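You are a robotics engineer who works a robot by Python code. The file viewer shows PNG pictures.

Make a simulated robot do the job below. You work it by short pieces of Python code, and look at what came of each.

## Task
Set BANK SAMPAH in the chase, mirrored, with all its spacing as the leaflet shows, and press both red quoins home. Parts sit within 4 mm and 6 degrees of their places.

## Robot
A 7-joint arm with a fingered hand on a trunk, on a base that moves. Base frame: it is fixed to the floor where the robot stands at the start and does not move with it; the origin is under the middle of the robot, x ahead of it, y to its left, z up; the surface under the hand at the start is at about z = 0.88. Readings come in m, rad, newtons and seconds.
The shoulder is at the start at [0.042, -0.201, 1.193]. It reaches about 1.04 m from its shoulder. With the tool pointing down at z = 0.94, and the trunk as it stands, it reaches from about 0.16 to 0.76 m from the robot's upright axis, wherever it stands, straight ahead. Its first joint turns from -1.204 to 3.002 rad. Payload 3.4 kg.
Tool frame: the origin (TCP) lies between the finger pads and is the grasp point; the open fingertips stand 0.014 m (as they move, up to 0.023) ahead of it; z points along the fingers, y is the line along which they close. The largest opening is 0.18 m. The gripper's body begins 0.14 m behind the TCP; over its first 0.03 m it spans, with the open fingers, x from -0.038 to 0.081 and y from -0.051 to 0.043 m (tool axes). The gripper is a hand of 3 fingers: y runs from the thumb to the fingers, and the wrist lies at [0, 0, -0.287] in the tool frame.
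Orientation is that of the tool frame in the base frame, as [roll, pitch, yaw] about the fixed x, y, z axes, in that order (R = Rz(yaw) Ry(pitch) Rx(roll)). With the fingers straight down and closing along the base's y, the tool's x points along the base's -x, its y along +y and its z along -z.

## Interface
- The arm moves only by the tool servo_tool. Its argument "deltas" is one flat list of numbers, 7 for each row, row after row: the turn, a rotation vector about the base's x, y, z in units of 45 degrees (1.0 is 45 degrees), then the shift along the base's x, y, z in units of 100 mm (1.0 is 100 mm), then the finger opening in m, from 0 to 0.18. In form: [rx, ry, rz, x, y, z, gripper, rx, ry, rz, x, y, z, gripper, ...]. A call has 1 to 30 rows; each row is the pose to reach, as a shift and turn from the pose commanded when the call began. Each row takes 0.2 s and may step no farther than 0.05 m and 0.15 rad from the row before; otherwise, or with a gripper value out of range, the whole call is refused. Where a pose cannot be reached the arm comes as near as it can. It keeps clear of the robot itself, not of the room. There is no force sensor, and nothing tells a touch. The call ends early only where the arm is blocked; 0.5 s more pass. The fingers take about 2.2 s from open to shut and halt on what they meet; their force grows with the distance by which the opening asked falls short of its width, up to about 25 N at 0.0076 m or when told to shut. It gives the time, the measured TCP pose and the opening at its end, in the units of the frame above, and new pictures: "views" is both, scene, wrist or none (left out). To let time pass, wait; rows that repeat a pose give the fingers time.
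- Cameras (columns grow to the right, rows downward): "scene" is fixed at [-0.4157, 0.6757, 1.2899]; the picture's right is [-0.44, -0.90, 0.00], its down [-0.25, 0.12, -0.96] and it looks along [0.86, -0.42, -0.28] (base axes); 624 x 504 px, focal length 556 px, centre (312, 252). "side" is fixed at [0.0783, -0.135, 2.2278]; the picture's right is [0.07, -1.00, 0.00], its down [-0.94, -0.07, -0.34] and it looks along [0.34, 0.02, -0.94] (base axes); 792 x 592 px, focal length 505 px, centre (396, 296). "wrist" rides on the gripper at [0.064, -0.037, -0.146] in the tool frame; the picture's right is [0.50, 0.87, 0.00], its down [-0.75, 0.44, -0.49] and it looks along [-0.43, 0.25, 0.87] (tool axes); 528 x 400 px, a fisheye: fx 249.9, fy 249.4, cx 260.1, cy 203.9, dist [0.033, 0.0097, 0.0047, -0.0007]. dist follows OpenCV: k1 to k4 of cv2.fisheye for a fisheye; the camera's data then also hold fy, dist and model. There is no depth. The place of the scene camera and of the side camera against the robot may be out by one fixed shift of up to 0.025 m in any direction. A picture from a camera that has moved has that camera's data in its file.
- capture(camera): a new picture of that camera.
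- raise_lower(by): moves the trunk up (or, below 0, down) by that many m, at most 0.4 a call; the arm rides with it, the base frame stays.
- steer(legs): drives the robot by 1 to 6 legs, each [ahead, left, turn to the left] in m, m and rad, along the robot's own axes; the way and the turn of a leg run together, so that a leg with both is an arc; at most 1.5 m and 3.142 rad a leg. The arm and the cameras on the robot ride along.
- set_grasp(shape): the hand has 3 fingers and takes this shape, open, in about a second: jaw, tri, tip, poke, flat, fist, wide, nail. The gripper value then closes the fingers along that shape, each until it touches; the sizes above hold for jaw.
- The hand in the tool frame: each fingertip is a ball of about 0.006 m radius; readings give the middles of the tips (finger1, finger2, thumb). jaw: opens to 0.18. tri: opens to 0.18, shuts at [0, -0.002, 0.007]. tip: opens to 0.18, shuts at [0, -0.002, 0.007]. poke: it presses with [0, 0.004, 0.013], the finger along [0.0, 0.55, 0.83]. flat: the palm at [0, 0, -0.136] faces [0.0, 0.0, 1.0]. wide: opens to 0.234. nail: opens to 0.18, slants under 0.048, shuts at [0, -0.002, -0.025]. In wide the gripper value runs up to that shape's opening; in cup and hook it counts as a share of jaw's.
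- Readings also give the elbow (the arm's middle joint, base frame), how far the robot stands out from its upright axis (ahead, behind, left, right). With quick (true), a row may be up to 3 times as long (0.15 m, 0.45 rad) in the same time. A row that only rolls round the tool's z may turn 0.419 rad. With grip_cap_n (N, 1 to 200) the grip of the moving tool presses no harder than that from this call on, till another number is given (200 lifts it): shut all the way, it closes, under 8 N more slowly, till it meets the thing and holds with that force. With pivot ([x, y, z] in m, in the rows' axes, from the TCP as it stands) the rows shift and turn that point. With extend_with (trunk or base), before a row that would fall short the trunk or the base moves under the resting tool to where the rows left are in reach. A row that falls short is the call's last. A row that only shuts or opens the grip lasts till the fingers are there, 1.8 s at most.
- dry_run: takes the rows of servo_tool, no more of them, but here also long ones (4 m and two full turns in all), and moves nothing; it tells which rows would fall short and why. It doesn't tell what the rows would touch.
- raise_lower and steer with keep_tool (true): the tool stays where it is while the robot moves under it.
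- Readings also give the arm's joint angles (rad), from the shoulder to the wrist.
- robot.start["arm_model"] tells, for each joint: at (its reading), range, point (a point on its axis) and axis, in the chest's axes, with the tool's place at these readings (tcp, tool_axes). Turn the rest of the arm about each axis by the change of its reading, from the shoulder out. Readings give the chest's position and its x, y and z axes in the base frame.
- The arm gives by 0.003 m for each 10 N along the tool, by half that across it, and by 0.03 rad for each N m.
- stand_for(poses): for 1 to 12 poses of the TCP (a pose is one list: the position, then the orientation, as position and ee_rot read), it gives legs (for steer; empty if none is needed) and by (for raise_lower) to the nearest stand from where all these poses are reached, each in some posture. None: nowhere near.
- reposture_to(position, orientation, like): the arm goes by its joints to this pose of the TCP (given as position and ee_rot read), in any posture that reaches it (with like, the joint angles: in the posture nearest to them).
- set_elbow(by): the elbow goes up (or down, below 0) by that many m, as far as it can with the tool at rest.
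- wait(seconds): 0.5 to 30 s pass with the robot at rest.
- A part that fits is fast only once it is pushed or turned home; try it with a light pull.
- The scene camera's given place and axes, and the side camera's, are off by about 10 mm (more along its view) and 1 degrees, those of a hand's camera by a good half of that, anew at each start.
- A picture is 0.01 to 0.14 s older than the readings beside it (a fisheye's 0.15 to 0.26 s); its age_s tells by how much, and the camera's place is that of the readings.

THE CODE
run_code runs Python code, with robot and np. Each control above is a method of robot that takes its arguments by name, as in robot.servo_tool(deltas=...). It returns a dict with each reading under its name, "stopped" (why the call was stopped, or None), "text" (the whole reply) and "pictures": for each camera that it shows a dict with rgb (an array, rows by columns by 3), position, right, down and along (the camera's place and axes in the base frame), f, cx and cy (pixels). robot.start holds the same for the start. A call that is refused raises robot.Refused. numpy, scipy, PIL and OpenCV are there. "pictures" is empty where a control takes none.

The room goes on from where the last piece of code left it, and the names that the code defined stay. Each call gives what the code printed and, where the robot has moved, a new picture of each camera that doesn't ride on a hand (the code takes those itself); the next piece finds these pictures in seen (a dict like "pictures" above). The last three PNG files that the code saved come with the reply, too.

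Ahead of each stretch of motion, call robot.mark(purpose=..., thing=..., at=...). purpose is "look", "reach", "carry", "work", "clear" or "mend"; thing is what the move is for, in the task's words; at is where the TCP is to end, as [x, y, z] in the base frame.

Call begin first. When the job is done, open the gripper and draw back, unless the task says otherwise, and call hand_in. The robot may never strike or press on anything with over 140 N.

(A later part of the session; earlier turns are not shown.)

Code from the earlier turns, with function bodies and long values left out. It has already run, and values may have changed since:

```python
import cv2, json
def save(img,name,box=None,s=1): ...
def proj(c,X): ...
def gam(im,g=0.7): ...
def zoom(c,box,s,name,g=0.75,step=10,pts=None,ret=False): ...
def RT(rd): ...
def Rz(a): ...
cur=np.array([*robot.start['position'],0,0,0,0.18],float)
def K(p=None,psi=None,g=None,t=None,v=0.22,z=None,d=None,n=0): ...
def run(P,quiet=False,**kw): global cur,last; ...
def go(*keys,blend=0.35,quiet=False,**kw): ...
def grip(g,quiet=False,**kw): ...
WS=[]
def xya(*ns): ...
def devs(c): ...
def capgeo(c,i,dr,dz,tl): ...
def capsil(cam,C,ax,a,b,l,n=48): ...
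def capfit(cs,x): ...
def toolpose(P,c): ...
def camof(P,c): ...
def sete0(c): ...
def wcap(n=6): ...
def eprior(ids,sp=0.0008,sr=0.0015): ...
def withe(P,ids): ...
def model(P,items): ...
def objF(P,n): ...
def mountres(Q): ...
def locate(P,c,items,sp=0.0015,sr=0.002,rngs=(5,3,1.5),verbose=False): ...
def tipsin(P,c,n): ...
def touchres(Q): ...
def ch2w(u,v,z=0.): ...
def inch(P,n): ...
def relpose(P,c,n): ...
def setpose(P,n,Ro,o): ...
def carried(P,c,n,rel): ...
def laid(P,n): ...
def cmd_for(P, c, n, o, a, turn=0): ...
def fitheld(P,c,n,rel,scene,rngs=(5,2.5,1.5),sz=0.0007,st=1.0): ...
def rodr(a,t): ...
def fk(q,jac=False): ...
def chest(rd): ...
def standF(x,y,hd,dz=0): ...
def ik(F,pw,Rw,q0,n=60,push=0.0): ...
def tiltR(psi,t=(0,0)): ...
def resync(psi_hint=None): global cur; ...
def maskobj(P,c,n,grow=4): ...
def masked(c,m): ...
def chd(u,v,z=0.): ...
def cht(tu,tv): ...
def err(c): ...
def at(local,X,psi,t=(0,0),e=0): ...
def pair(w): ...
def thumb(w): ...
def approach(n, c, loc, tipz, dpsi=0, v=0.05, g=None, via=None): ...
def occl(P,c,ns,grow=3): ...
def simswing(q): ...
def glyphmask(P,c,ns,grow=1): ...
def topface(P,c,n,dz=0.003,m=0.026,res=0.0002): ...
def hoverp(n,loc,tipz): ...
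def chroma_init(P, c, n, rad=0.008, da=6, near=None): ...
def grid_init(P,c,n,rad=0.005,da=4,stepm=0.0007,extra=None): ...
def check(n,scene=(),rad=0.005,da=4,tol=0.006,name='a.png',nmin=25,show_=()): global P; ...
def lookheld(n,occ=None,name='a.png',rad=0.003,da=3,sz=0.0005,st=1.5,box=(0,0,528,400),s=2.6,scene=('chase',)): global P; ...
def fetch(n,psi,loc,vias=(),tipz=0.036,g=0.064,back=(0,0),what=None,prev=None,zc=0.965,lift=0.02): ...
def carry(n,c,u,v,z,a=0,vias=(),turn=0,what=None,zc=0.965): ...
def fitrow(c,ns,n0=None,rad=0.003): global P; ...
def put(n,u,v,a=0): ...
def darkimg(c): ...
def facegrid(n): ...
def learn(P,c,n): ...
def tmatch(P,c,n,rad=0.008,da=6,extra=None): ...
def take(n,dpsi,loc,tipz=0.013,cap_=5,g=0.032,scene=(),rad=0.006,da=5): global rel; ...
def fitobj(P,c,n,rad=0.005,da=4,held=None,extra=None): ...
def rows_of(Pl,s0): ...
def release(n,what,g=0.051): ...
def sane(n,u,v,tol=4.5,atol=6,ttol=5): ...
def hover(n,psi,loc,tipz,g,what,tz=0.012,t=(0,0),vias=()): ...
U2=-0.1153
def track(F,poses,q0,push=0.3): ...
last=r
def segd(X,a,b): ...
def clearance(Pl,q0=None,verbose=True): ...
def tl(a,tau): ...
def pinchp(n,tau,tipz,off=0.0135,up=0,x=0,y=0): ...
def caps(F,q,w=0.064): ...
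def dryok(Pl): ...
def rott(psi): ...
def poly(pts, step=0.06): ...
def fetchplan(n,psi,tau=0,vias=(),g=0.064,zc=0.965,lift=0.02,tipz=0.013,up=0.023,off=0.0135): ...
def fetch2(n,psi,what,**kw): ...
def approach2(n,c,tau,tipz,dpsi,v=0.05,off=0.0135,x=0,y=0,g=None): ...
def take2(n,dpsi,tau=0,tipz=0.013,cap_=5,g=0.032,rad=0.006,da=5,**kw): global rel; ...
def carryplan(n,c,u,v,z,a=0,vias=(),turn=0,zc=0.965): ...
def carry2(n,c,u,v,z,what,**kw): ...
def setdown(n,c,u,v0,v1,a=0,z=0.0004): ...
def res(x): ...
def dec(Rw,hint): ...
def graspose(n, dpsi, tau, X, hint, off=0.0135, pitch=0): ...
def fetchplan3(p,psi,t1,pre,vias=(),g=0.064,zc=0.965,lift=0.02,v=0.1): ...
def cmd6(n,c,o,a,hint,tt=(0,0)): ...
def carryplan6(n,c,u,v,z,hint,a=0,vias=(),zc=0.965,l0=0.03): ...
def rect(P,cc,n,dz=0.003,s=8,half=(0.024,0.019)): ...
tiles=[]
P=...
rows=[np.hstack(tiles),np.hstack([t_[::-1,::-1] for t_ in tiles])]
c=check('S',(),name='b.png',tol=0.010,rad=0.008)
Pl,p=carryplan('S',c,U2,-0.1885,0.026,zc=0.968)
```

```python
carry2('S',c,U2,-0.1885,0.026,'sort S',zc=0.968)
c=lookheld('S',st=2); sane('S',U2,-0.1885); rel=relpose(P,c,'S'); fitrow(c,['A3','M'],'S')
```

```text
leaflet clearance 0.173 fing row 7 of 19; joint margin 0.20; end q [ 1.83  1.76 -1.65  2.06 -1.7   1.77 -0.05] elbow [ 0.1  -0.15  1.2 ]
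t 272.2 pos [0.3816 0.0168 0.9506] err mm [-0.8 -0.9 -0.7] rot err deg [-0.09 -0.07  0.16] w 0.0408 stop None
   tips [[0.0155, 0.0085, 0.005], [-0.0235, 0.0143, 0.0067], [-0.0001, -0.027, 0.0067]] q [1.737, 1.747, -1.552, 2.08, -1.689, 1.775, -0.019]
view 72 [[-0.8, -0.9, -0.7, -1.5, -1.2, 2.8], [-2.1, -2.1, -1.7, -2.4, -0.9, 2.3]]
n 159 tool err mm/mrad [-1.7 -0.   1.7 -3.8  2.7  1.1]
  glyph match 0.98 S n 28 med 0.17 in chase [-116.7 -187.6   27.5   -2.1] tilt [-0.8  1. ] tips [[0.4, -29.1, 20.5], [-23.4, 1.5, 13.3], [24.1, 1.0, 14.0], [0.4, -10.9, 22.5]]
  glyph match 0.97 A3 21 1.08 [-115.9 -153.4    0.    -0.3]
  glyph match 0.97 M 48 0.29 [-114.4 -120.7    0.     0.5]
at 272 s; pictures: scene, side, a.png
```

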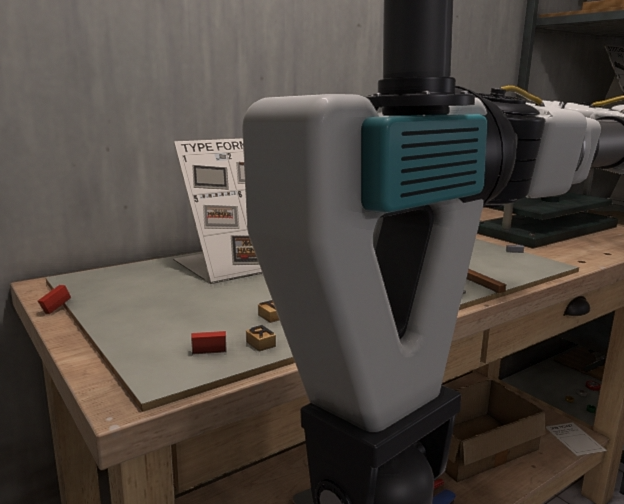

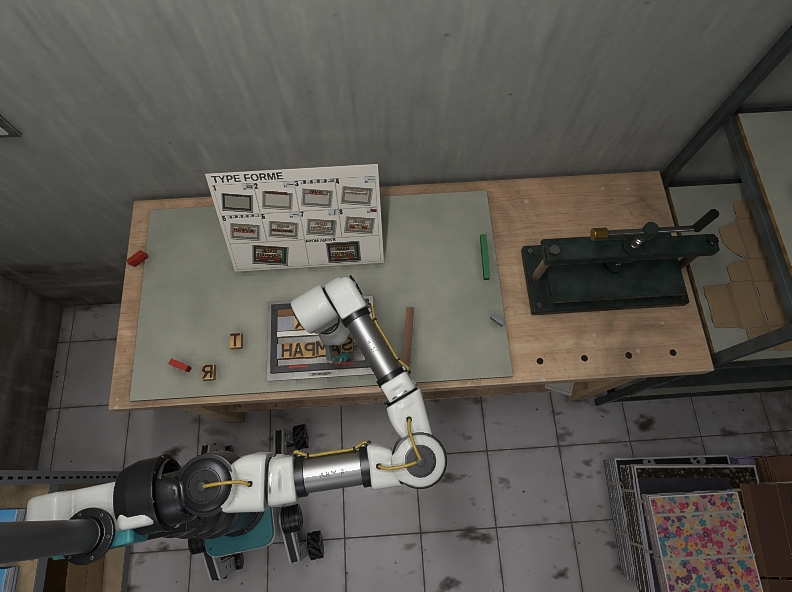

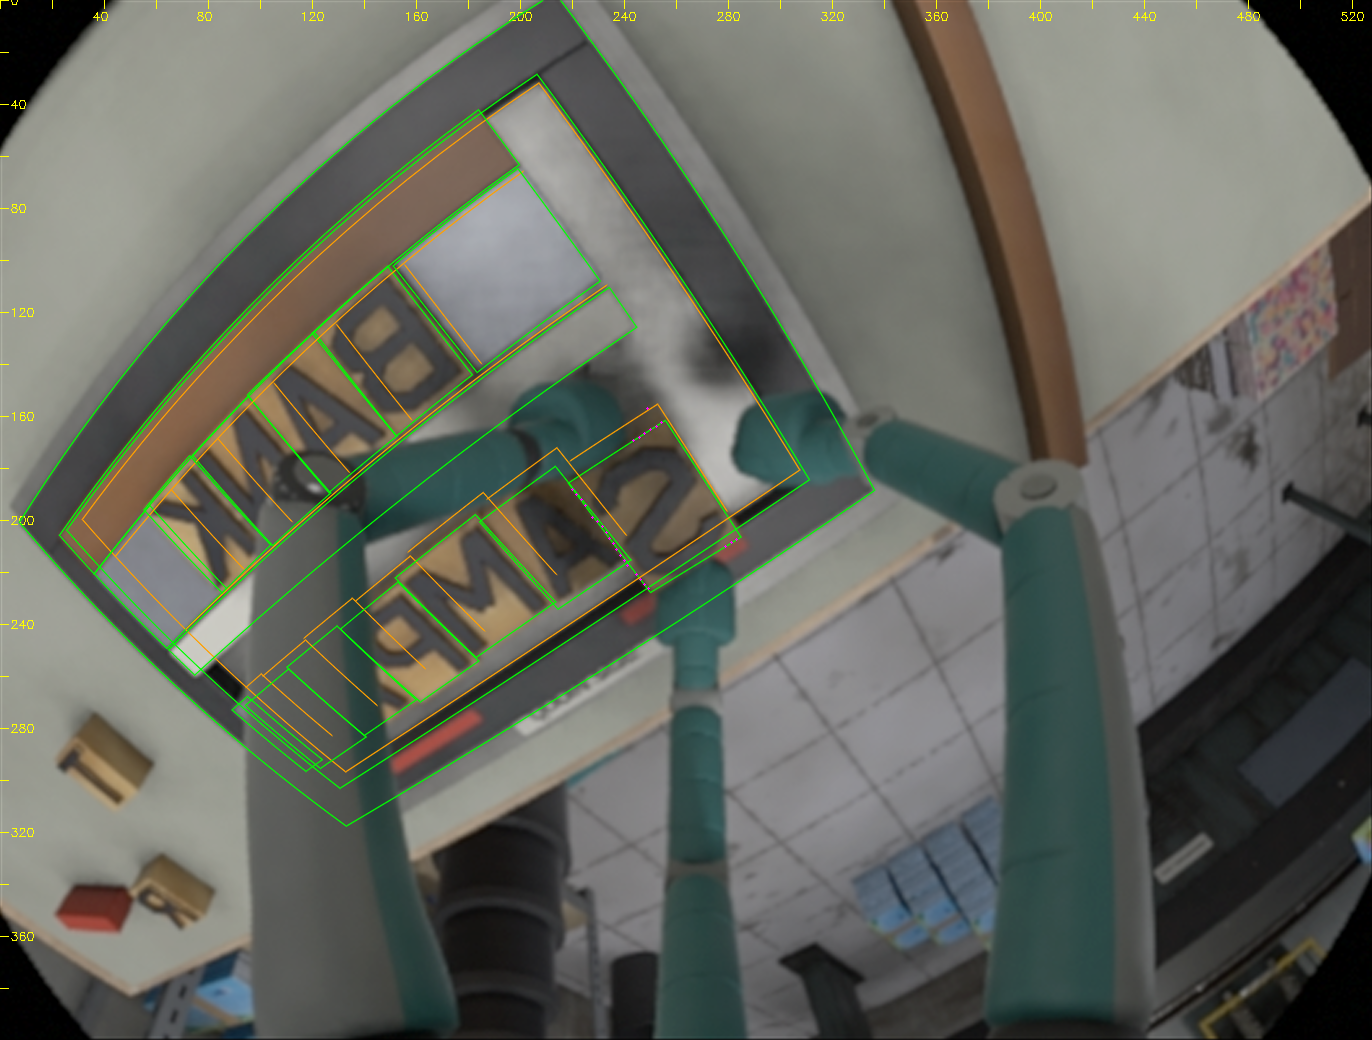

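```python
setdown('S',c,U2,-0.1880,-0.1802,z=0.001)
c=lookheld('S',st=2); fitrow(c,['A3','M'],'S')
```

```text
t 273.7 pos [0.3822 0.0255 0.9234] err mm [-1.   0.3 -1.4] rot err deg [-0.14  0.1   0.18] w 0.0404 stop None
   tips [[0.0155, 0.0085, 0.005], [-0.0235, 0.0143, 0.0067], [-0.0001, -0.027, 0.0067]] q [1.686, 1.737, -1.571, 2.098, -1.714, 1.709, -0.019]
view 73 [[-1.0, 0.3, -1.4, -2.4, 1.7, 3.2], [-2.3, 0.4, -1.5, -2.9, 2.9, 1.7]]
n 221 tool err mm/mrad [-0.7 -0.8 -0.9 -7.   2.8  0.9]
  glyph match 0.98 S n 31 med 0.13 in chase [-115.1 -183.7   -1.6    1.1] tilt [0.1 1.8] tips [[0.4, -26.2, 21.1], [-22.7, 4.8, 13.0], [24.7, 3.3, 14.3], [0.7, -7.9, 22.7]]
  glyph match 0.98 A3 43 0.49 [-116.4 -152.8    0.     0.4]
  glyph match 0.98 M 72 0.33 [-114.5 -120.2    0.     0.4]
at 274 s; pictures: scene, side, a.png
```

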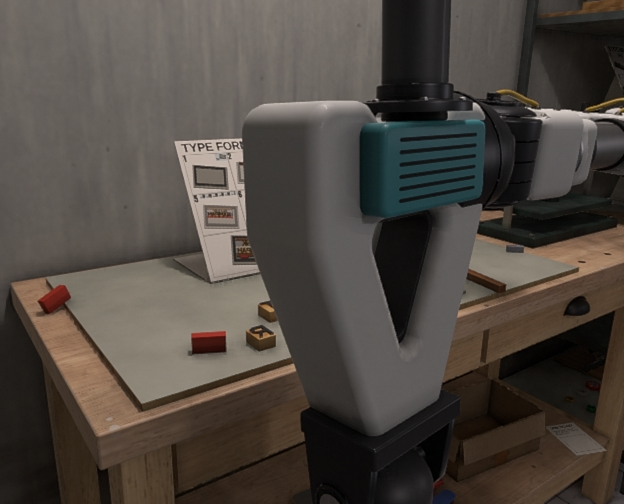

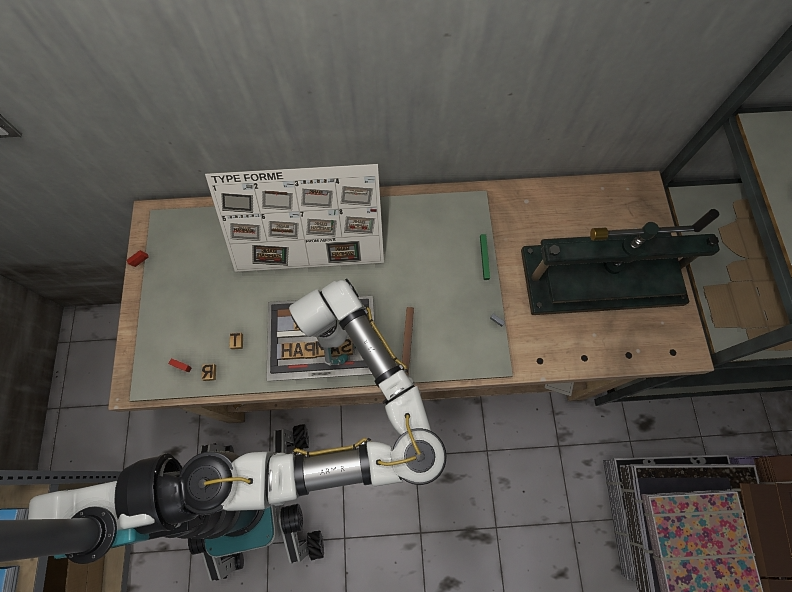

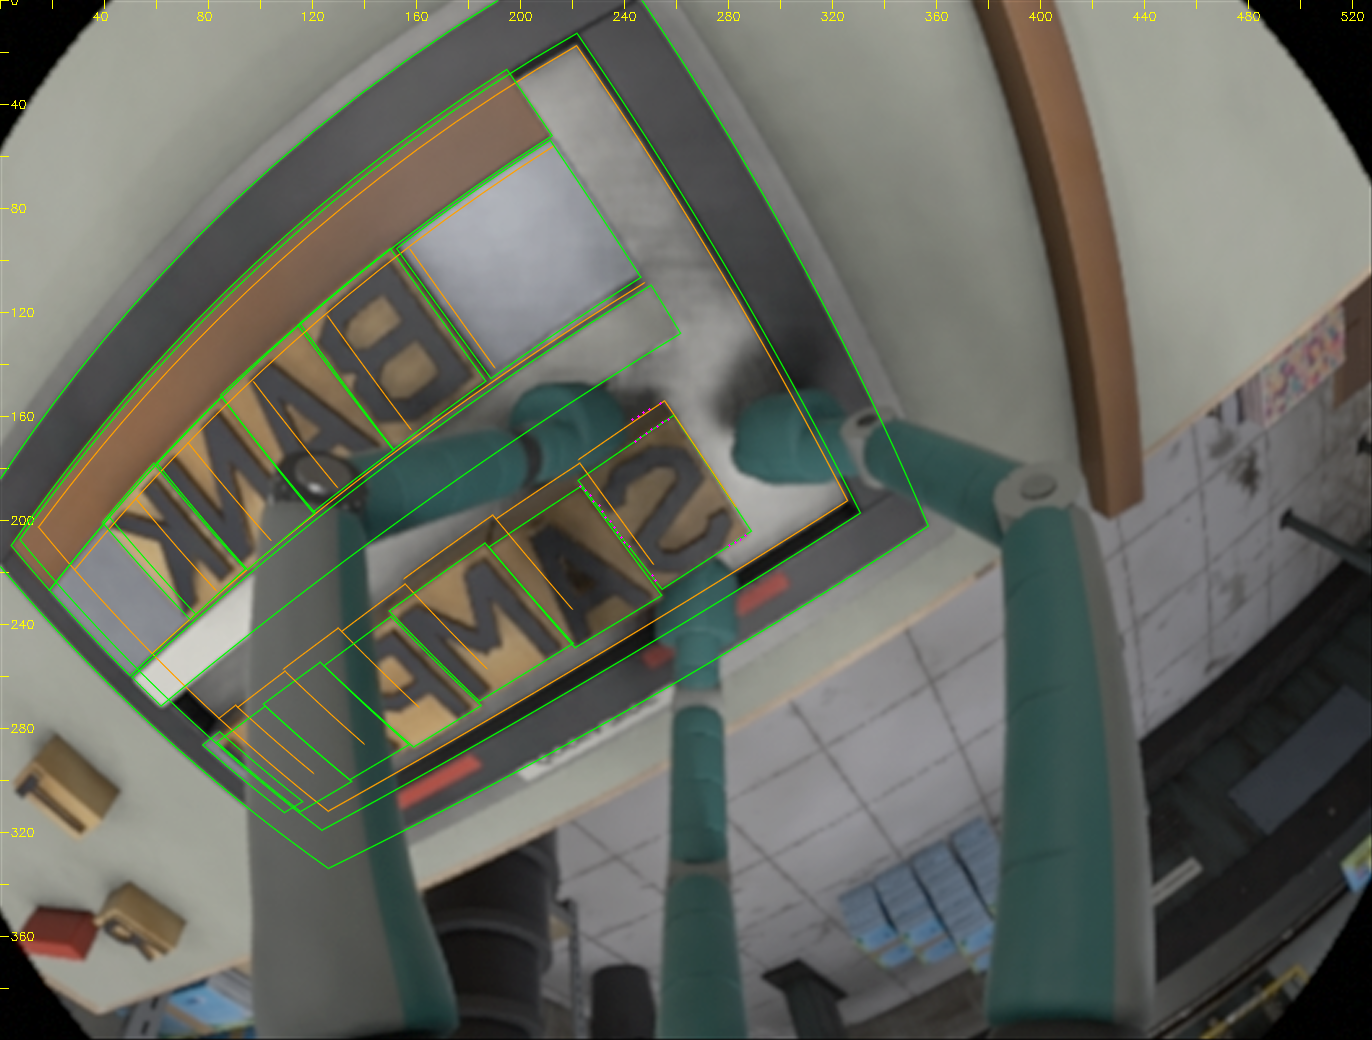

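```python
release('S','sort S')
go(K(d=(0,0,0.022),v=0.09),K(z=0.975,psi=142,t=tl(25,12),g=0.064,v=0.15))
cS=wcap()
robot.mark(purpose='reach',thing='thin space (right end of row 2)',at=[0.495,-0.372,0.914])
hd=last['robot x, y, heading'][2]; d=np.array([-0.025,0.195])-np.array(last['robot x, y, heading'][:2]); leg=(Rz(-np.degrees(hd))[:2,:2]@d).tolist()+[0.0]; print(leg)
def resync6():
    global cur
    import re
    R,p=RT(last); t=robot.dry_run(deltas=[0,0,0,0,0,0,float(cur[6])])['text']; Tp=np.array(json.loads(re.search(r'\[\[.*\]\]',t).group(0)))
    pc=(Tp-np.array(last['fingertips'])@R.T).mean(0); return pc,p,dec(R,cur[3])
r=robot.steer(legs=[leg]); print(r['text']); dh=np.degrees(r['robot x, y, heading'][2]-hd); last=r
pc,p_,(ps,t_)=resync6(); print(pc,p_,ps,t_,cur,dh)
cur[:3]=pc; cur[4:6]=rott(cur[3]+dh); cur[3]+=dh
c=wcap(); save(c['rgb'],'a.png',s=2.4); save(cS['rgb'],'b.png',s=2.4)
```

```text
t 276.8 pos [0.3838 0.0265 0.9744] err mm [ 0.6  1.3 -0.6] rot err deg [-0.1   0.1   0.16] w 0.064 stop None
   tips [[0.0331, 0.0187, 0.007], [-0.0331, 0.0189, 0.0067], [-0.0005, -0.038, 0.0071]] q [1.721, 1.758, -1.447, 2.142, -1.686, 1.803, -0.286]
view 74 [[0.6, 1.3, -0.6, -1.7, 1.7, 2.8], [-0.6, -0.2, -0.1, -1.4, 1.9, 1.7]]
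[-0.03014608529553602, -0.21516956927352496, 0.0]
time_s: 279.1
position: [0.4112, -0.1952, 0.9756]
ee_rot: [3.047, -0.189, -0.657]
grip_width: 0.064
shape: jaw
fingertips: [[0.0331, 0.0187, 0.007], [-0.0331, 0.0189, 0.0067], [-0.0005, -0.038, 0.0071]]
joint angles: [1.721, 1.759, -1.447, 2.143, -1.686, 1.799, -0.286]
elbow: [0.1259, -0.3759, 1.2038]
trunk travel left (down, up): [-0.311, 0.232]
robot x, y, heading: [-0.0307, 0.1864, 0.268]
stands out: [0.408, 0.273, 0.254, 0.66]
chest position: [-0.0056, 0.1878, 1.2045]
chest axes: [[0.9615, 0.2672, -0.0642], [-0.2674, 0.9636, 0.0063], [0.0636, 0.0111, 0.9979]]
[ 0.4118 -0.1956  0.9745] [ 0.4112 -0.1952  0.9756] 141.84259556534332 [-10.911   -5.2191] [  0.3832   0.0252   0.975  142.     -10.8757  -5.0714   0.064 ] -0.34377467707849424
view 75 [[-0.6, 0.4, 1.1, -0.4, -3.1, 3.5], [-0.9, -0.6, 0.2, 0.7, -1.6, 2.9]]
at 279 s; pictures: scene, side, a.png, b.png
```

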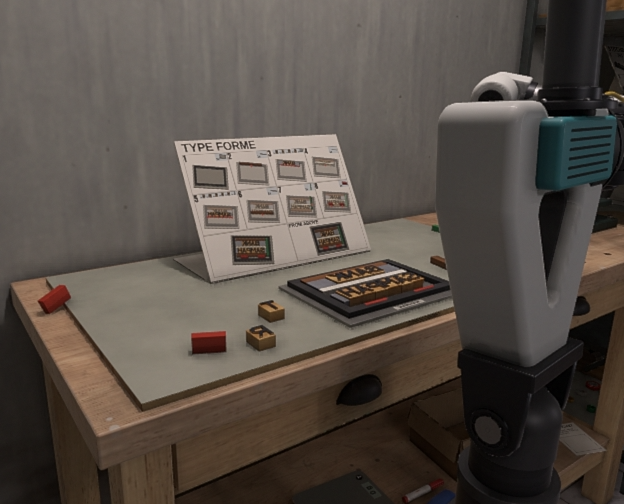

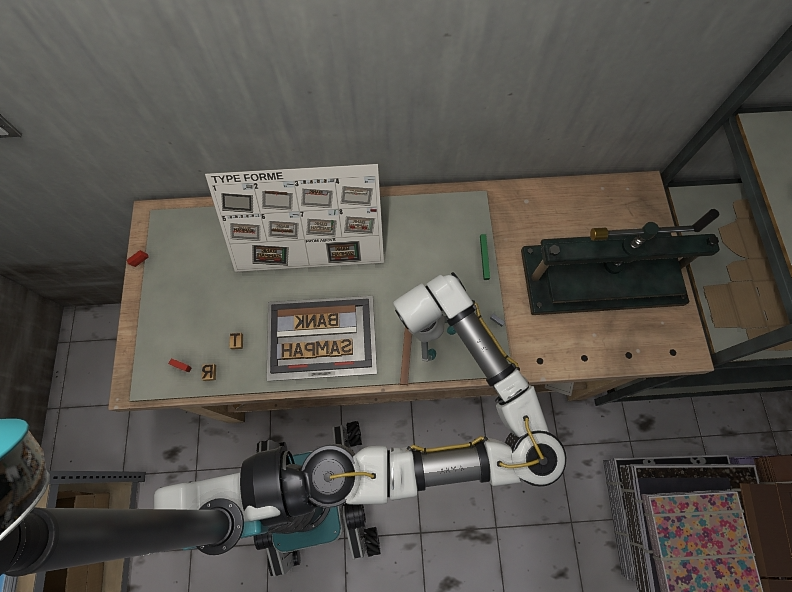

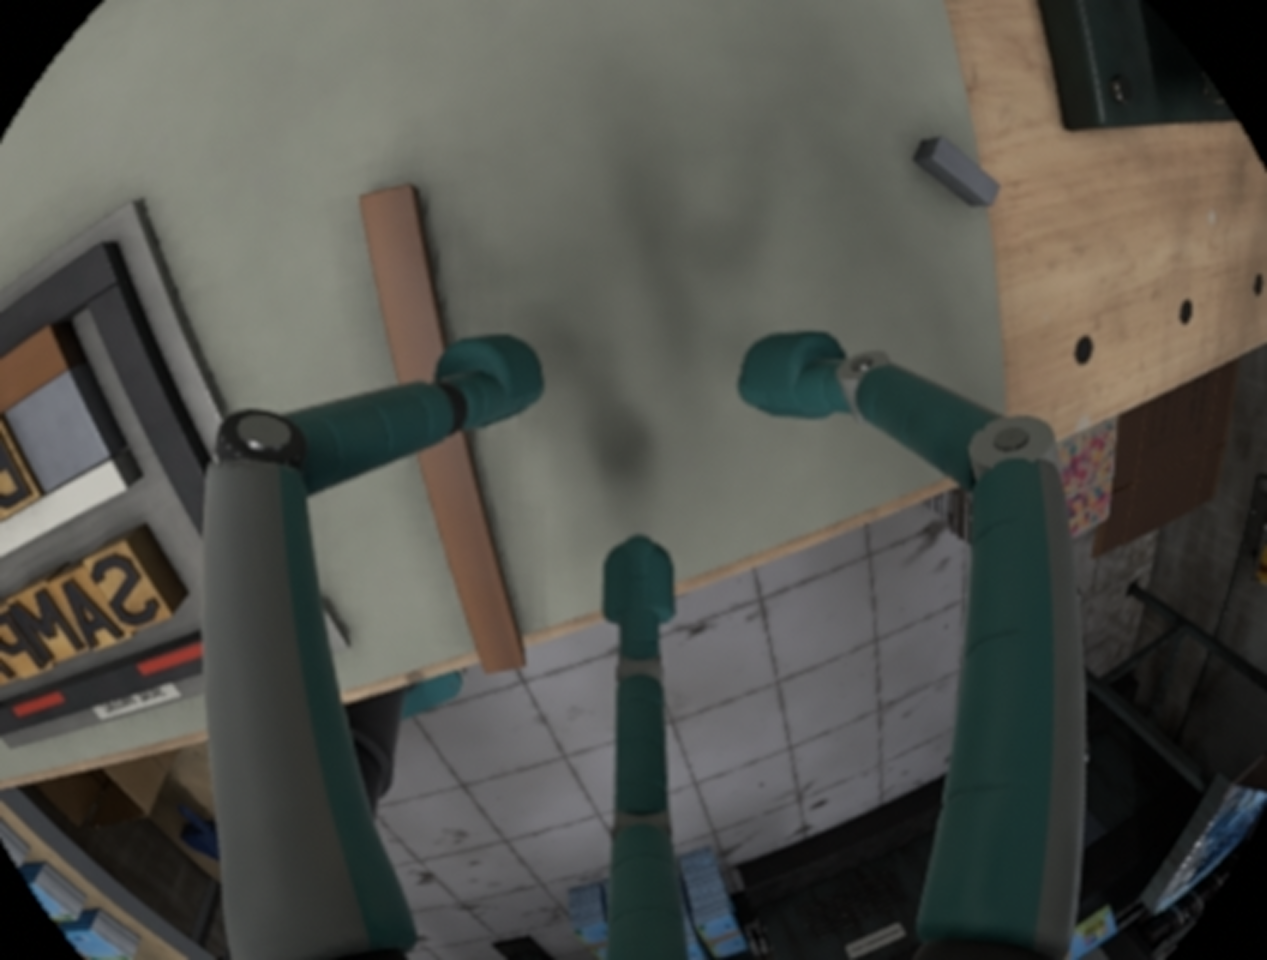

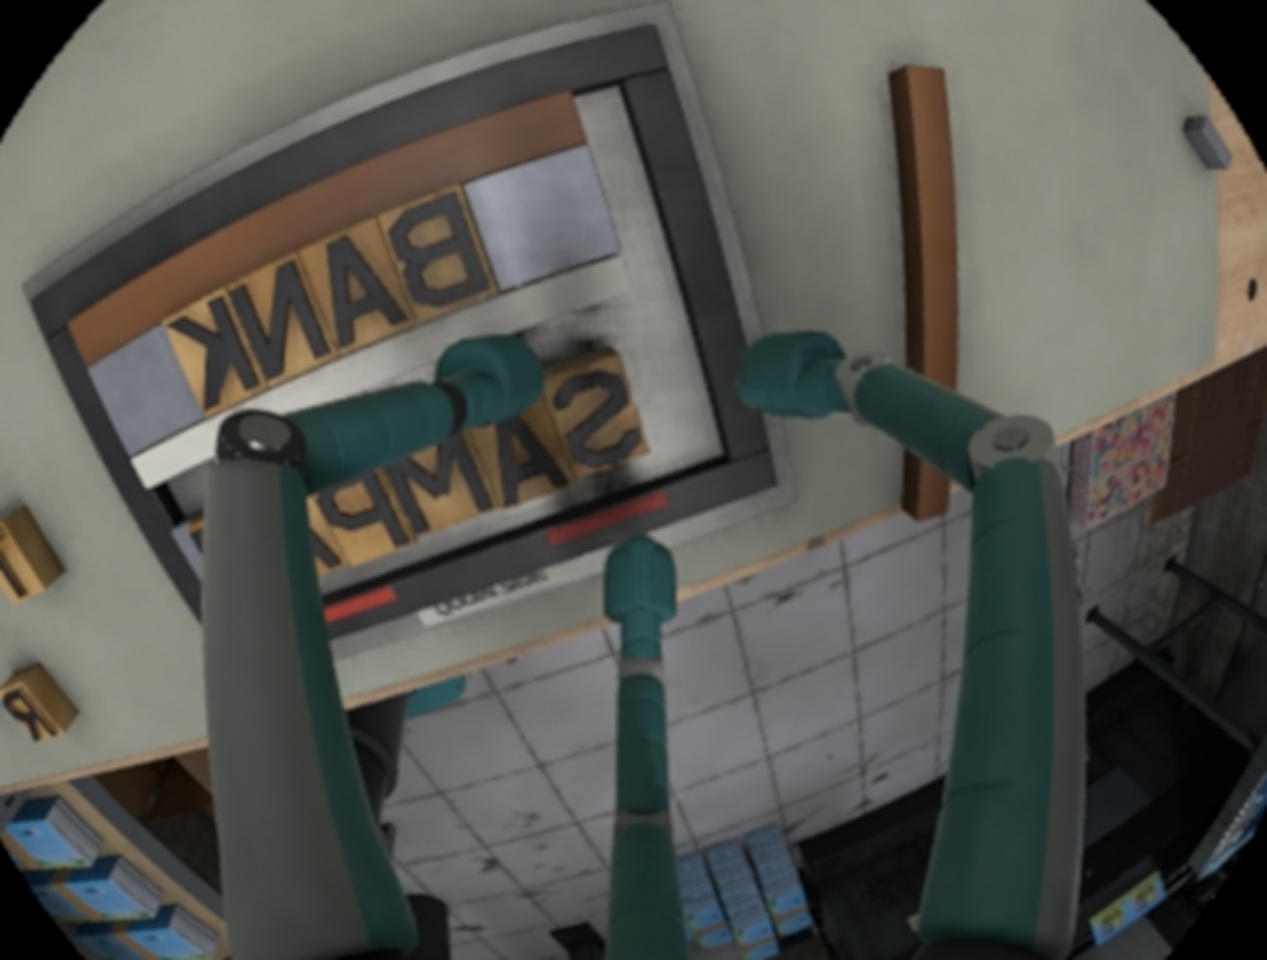

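```python
P=withe(P,[c['id']]); Q,M,med=fitobj(P,c,'t2',0.005,4); print(len(M),med,[round(float(Q[k]),4) for k in xya('t2')],[round(float(P[k]),4) for k in xya('t2')])
if len(M)>20 and med<0.4: P=Q
pg,psi,t=graspose('t2',120,18,[0,0,0.009],176,off=0.0132); ph=pg+[0,0,0.022]
Pl=fetchplan3(ph,psi,t,ph+[0,0,0.022],g=0.062,lift=0,zc=cur[2]); dryok(Pl); clearance(Pl)
robot.mark(purpose='reach',thing='thin space (right end of row 2)',at=pg.tolist()); run(Pl)
c=check('t2',(),rad=0.005,da=5,tol=0.007,nmin=18)
```

```text
48 0.12823968221842935 [0.4873, -0.3686, 56.8578] [0.4868, -0.3665, 56.4111]
leaflet clearance 0.231 fing row 0 of 8; joint margin 0.23; end q [ 1.7   1.91 -1.56  1.71 -1.77  1.39 -1.44] elbow [ 0.07 -0.38  1.2 ]
t 281.5 pos [ 0.4963 -0.3727  0.9338] err mm [ 0.4  1.5 -2.4] rot err deg [ 0.08 -0.12  0.13] w 0.0637 stop None
   tips [[0.0312, 0.0204, 0.0068], [-0.0318, 0.019, 0.0072], [-0.0005, -0.038, 0.0071]] q [1.628, 1.92, -1.489, 1.731, -1.756, 1.389, -1.424]
view 76 [[0.4, 1.5, -2.4, 1.3, -2.1, 2.2], [-1.1, 1.3, -0.4, -0.2, -1.2, 2.0]]
t2 n 42 med 0.26 shift 2.3 mm at [ 0.4864 -0.3664 57.2492] tips [[-3.2, -48.6, 46.5], [-33.2, 4.0, 29.0], [31.8, 5.0, 28.7], [-0.9, -11.1, 41.5]]
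at 282 s; pictures: scene, side, a.png
```

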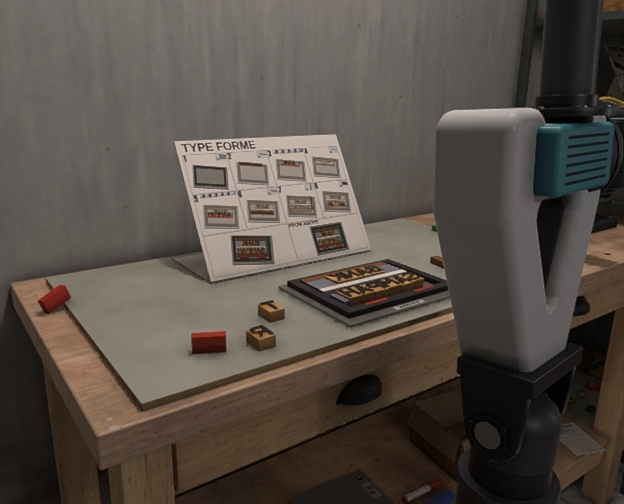

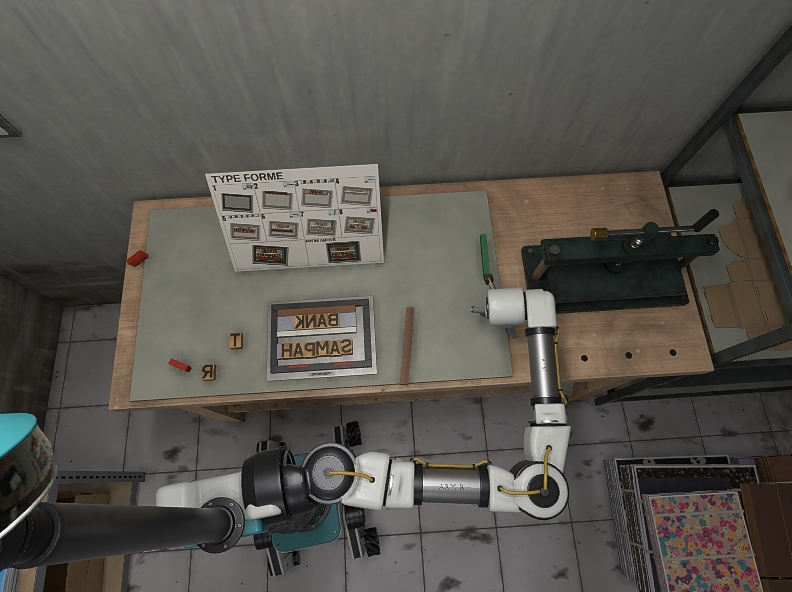

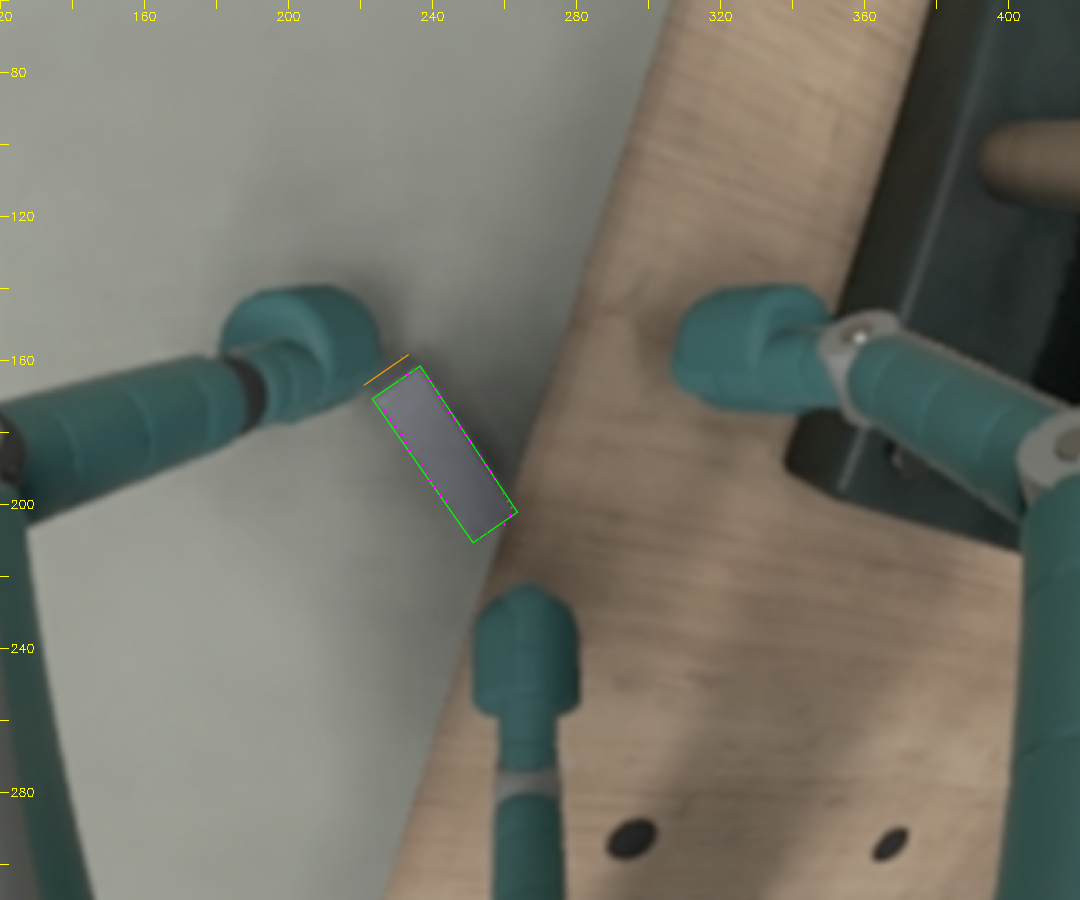

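```python
approach2('t2',c,18,0.010,120,off=0.0132); grip(0.033,grip_cap_n=5)
def midfix(n,c,ax=0):
    tp=tipsin(P,c,n); Ro,o=objF(P,n); d=(tp[:3,ax].min()+tp[:3,ax].max())/2e3
    P[n+'x']+=Ro[0,ax]*d; P[n+'y']+=Ro[1,ax]*d; print('mid shift %.1f'%(d*1e3),tipsin(P,c,n).tolist())
c=check('t2',(),name='b.png',tol=0.010,rad=0.004,nmin=15); midfix('t2',c); rel=relpose(P,c,'t2')
```

```text
t 283.9 pos [ 0.4951 -0.372   0.9153] err mm [-0.6  0.9 -0.5] rot err deg [-0.02 -0.06  0.11] w 0.0406 stop None
   tips [[0.0136, 0.0076, 0.0051], [-0.0222, 0.0167, 0.0067], [-0.0004, -0.0266, 0.0069]] q [1.607, 1.922, -1.525, 1.735, -1.759, 1.333, -1.412]
view 77 [[-0.6, 0.9, -0.5, -0.4, -1.0, 1.9], [-1.8, 0.3, -0.7, -1.0, -0.0, 1.5]]
t2 n 30 med 0.28 shift 2.9 mm at [ 0.4878 -0.3689 60.9322] tips [[-0.8, -23.9, 21.6], [-24.8, 2.5, 11.8], [23.7, 1.7, 10.9], [0.1, -7.6, 21.6]]
mid shift -0.6 [[-0.2, -23.9, 21.6], [-24.2, 2.5, 11.8], [24.2, 1.7, 10.9], [0.7, -7.6, 21.6]]
at 284 s; pictures: scene, side, b.png
```

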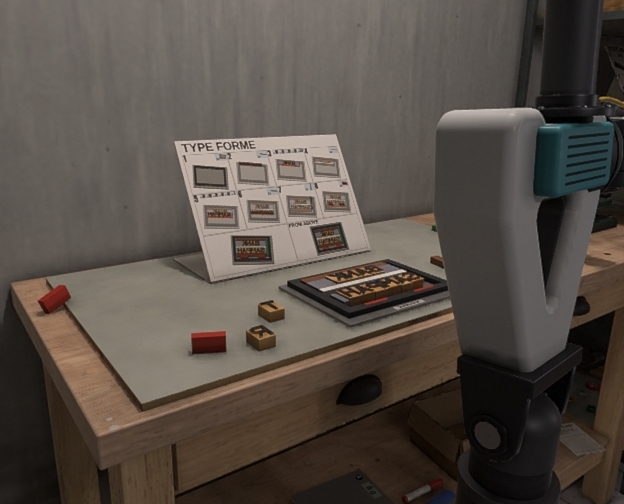

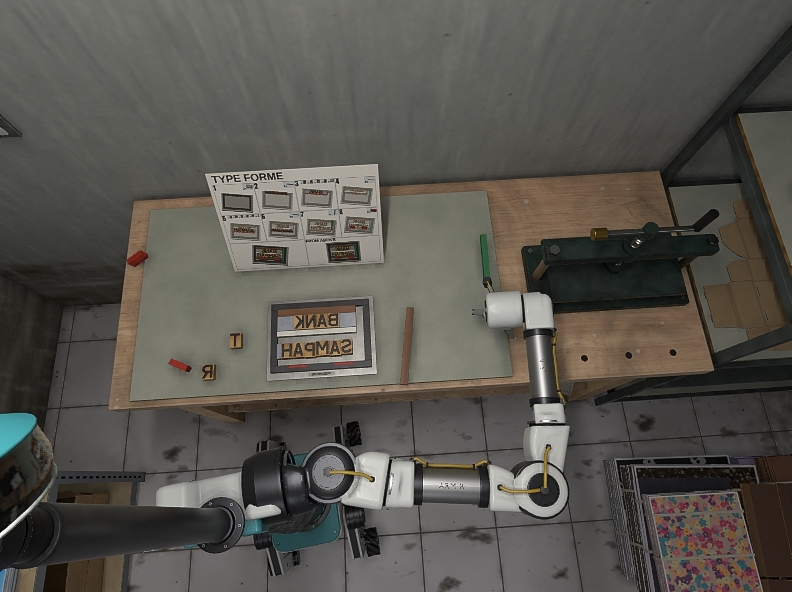

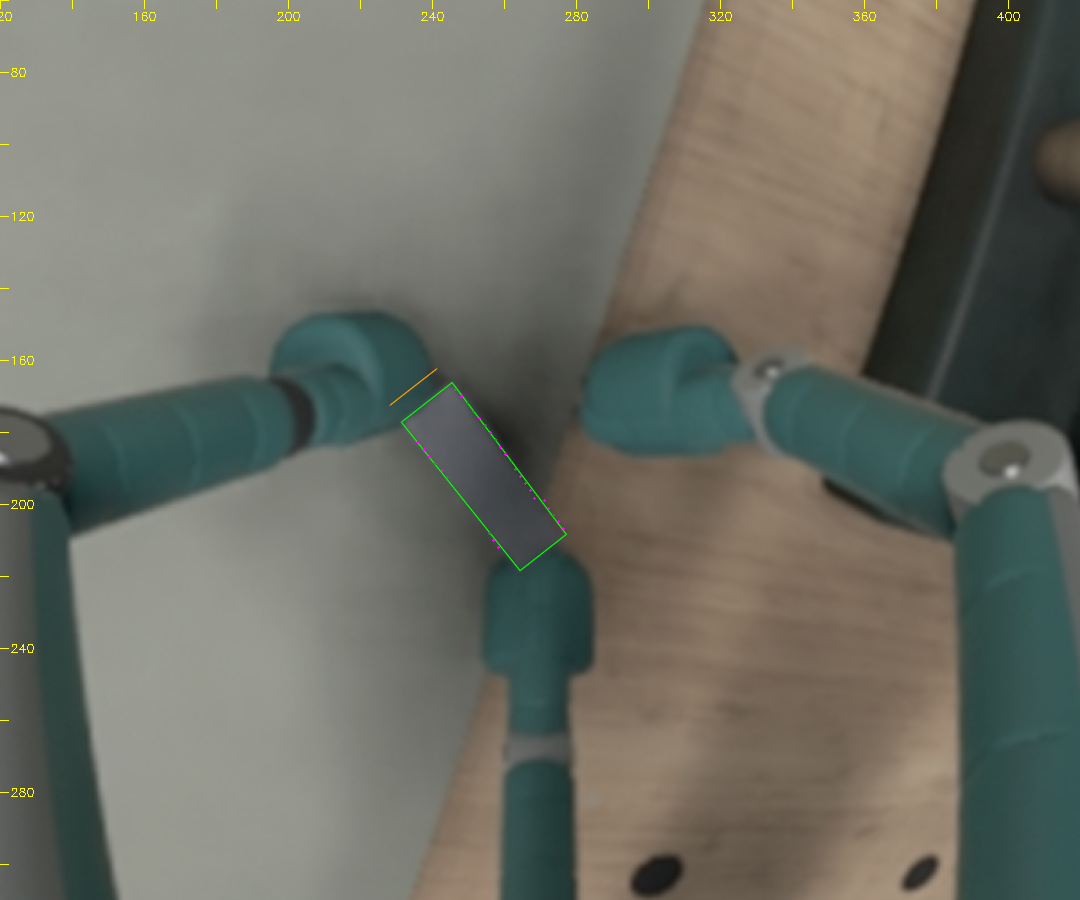

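```python
carry2('t2',c,U2,-0.2115,0.024,'thin space (right end of row 2)',zc=0.962)
c=lookheld('t2',st=2,rad=0.002); midfix('t2',c); sane('t2',U2,-0.2115); rel=relpose(P,c,'t2'); fitrow(c,['S','A3'],'t2')
```

```text
leaflet clearance 0.190 fing row 8 of 14; joint margin 0.02; end q [ 1.58  1.13 -1.4   2.22 -1.62  1.98  0.75] elbow [ 0.34 -0.27  1.19]
t 287.2 pos [ 0.3885 -0.0017  0.95  ] err mm [2.1 1.6 1.4] rot err deg [0.08 0.08 0.17] w 0.0402 stop None
   tips [[0.0136, 0.0076, 0.0051], [-0.0236, 0.014, 0.0068], [0.0009, -0.0283, 0.0069]] q [1.691, 1.127, -1.536, 2.225, -1.593, 1.927, 0.761]
view 78 [[2.1, 1.6, 1.4, 1.4, 1.5, 3.0], [-1.0, 0.5, 2.1, 0.9, 3.8, 3.6]]
n 165 tool err mm/mrad [ 2.   1.8  2.7 -7.9  2.1  0.5]
t2 n 36 med 0.13 in chase [-111.7 -209.9   26.8   -3.4] tilt [-0.4  0. ] tips [[0.9, -24.8, 21.5], [-22.9, 2.5, 11.0], [26.0, 1.9, 10.9], [0.9, -8.5, 21.6]]
mid shift 1.6 [[-0.6, -24.8, 21.5], [-24.4, 2.5, 11.0], [24.4, 1.9, 10.9], [-0.6, -8.5, 21.6]]
Traceback (most recent call last):
  File "code119", line 2, in <module>
    c=lookheld('t2',st=2,rad=0.002); midfix('t2',c); sane('t2',U2,-0.2115); rel=relpose(P,c,'t2'); fitrow(c,['S','A3'],'t2')
                                                     ~~~~^^^^^^^^^^^^^^^^^
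  File "code61", line 4, in sane
    if abs(q[0]-u*1e3)>tol or abs(q[1]-v*1e3)>tol or abs(q[3])>atol or max(abs(P[n+'t0']),abs(P[n+'t1']))>ttol: raise RuntimeError('look again')
                                                                                                                ^^^^^^^^^^^^^^^^^^^^^^^^^^^^^^^^
RuntimeError: look again
at 287 s; pictures: scene, side, a.png
```

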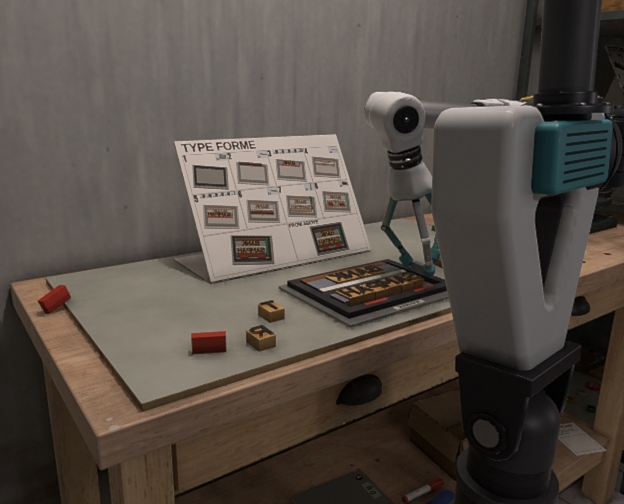

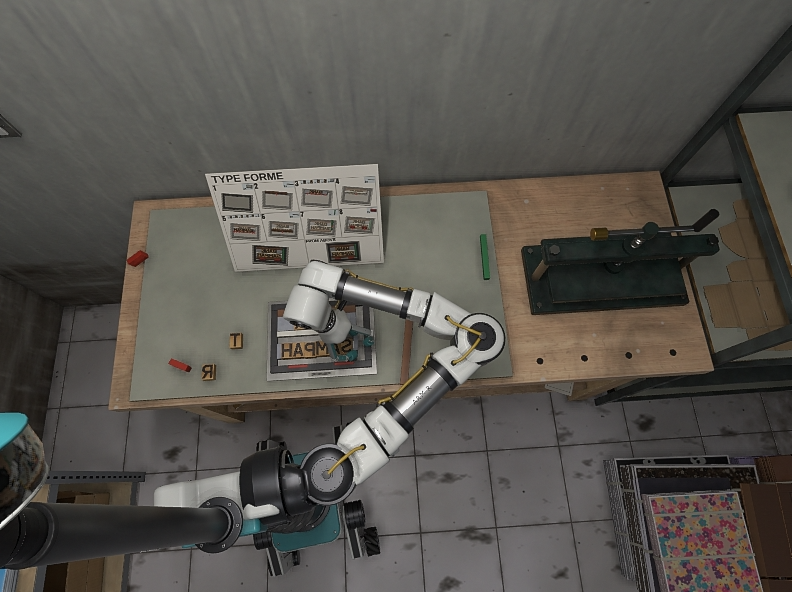

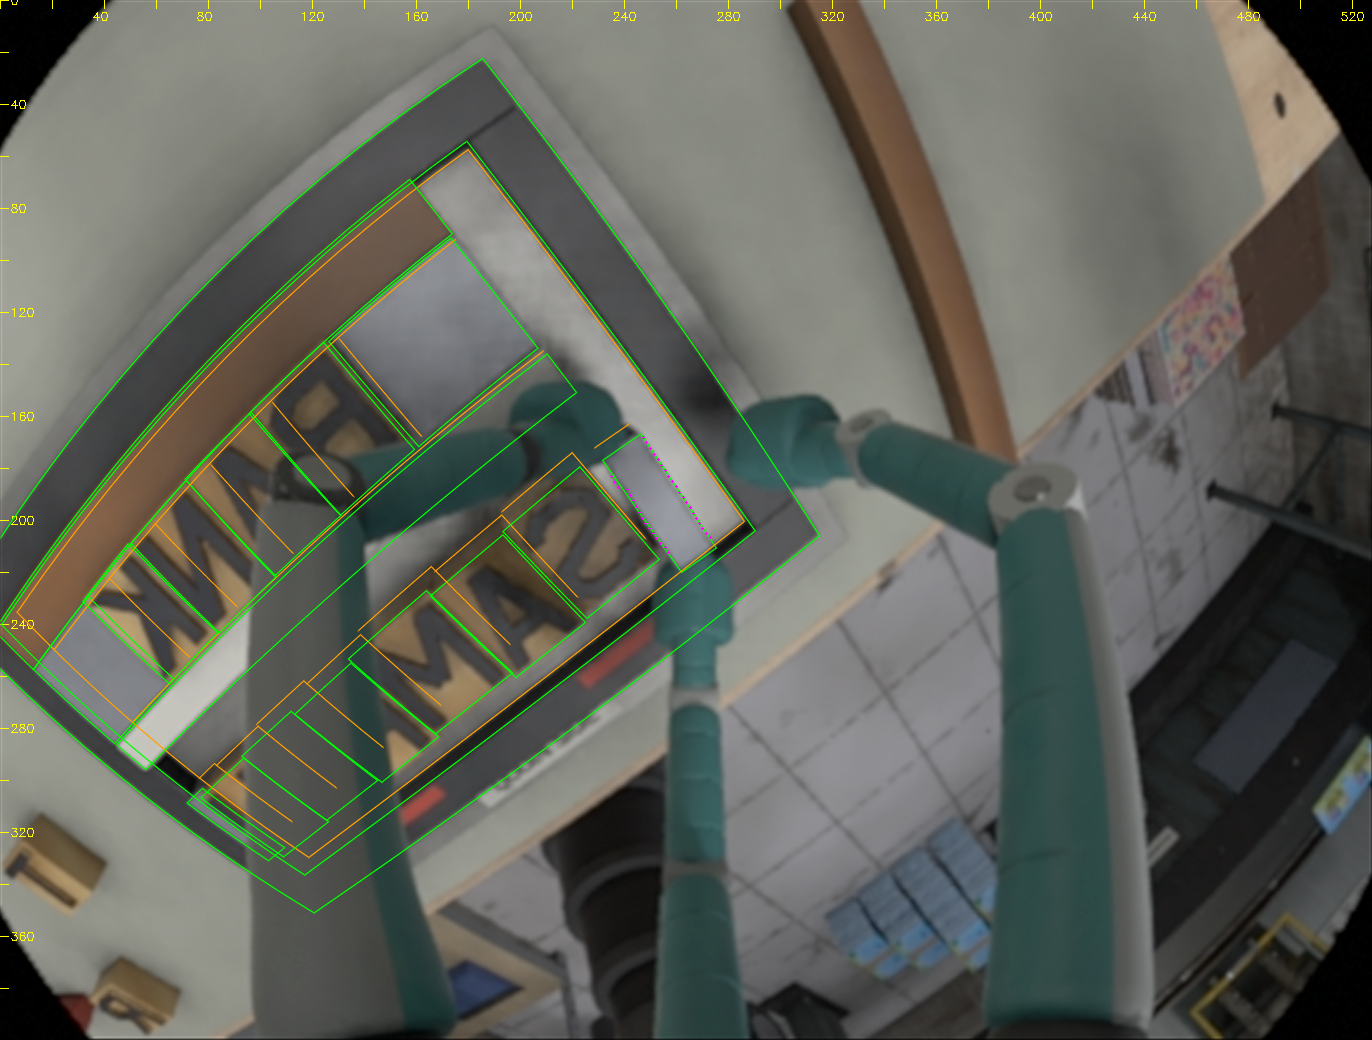

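```python
Ro,o=objF(P,'t2'); P['t2x']-=Ro[0,0]*0.0008; P['t2y']-=Ro[1,0]*0.0008
rel=relpose(P,c,'t2'); fitrow(c,['S','A3'],'t2')
setdown('t2',c,U2,-0.2108,-0.2026,z=0.0008)
c=lookheld('t2',st=2,rad=0.002); fitrow(c,['S','A3'],'t2')
```

```text
glyph match 0.97 S 21 0.31 [-114.  -184.3    0.    -0.1]
  glyph match 0.97 A3 39 0.65 [-116.2 -153.6    0.     0.3]
t 288.7 pos [0.3828 0.0038 0.9236] err mm [1.2 0.4 0.9] rot err deg [-0.15 -0.09  0.21] w 0.0398 stop None
   tips [[0.0136, 0.0076, 0.0051], [-0.0232, 0.0142, 0.0068], [-0.0005, -0.027, 0.007]] q [1.642, 1.114, -1.555, 2.258, -1.656, 1.89, 0.747]
view 79 [[1.2, 0.4, 0.9, -2.6, -1.5, 3.7], [-0.8, -0.2, 1.7, -2.3, -1.2, 3.5]]
n 176 tool err mm/mrad [ 0.6 -3.   2.9 -4.6 -1.2  2.3]
t2 n 37 med 0.15 in chase [-117.5 -207.1    1.     0.1] tilt [-0.1 -0.6] tips [[0.6, -24.8, 21.6], [-23.3, 2.0, 11.3], [23.7, 2.4, 10.5], [0.6, -8.5, 21.6]]
  glyph match 0.98 S 32 0.46 [-115.4 -183.7    0.    -0.5]
  glyph match 0.97 A3 69 0.72 [-116.5 -153.3    0.     1. ]
at 289 s; pictures: scene, side, a.png
```

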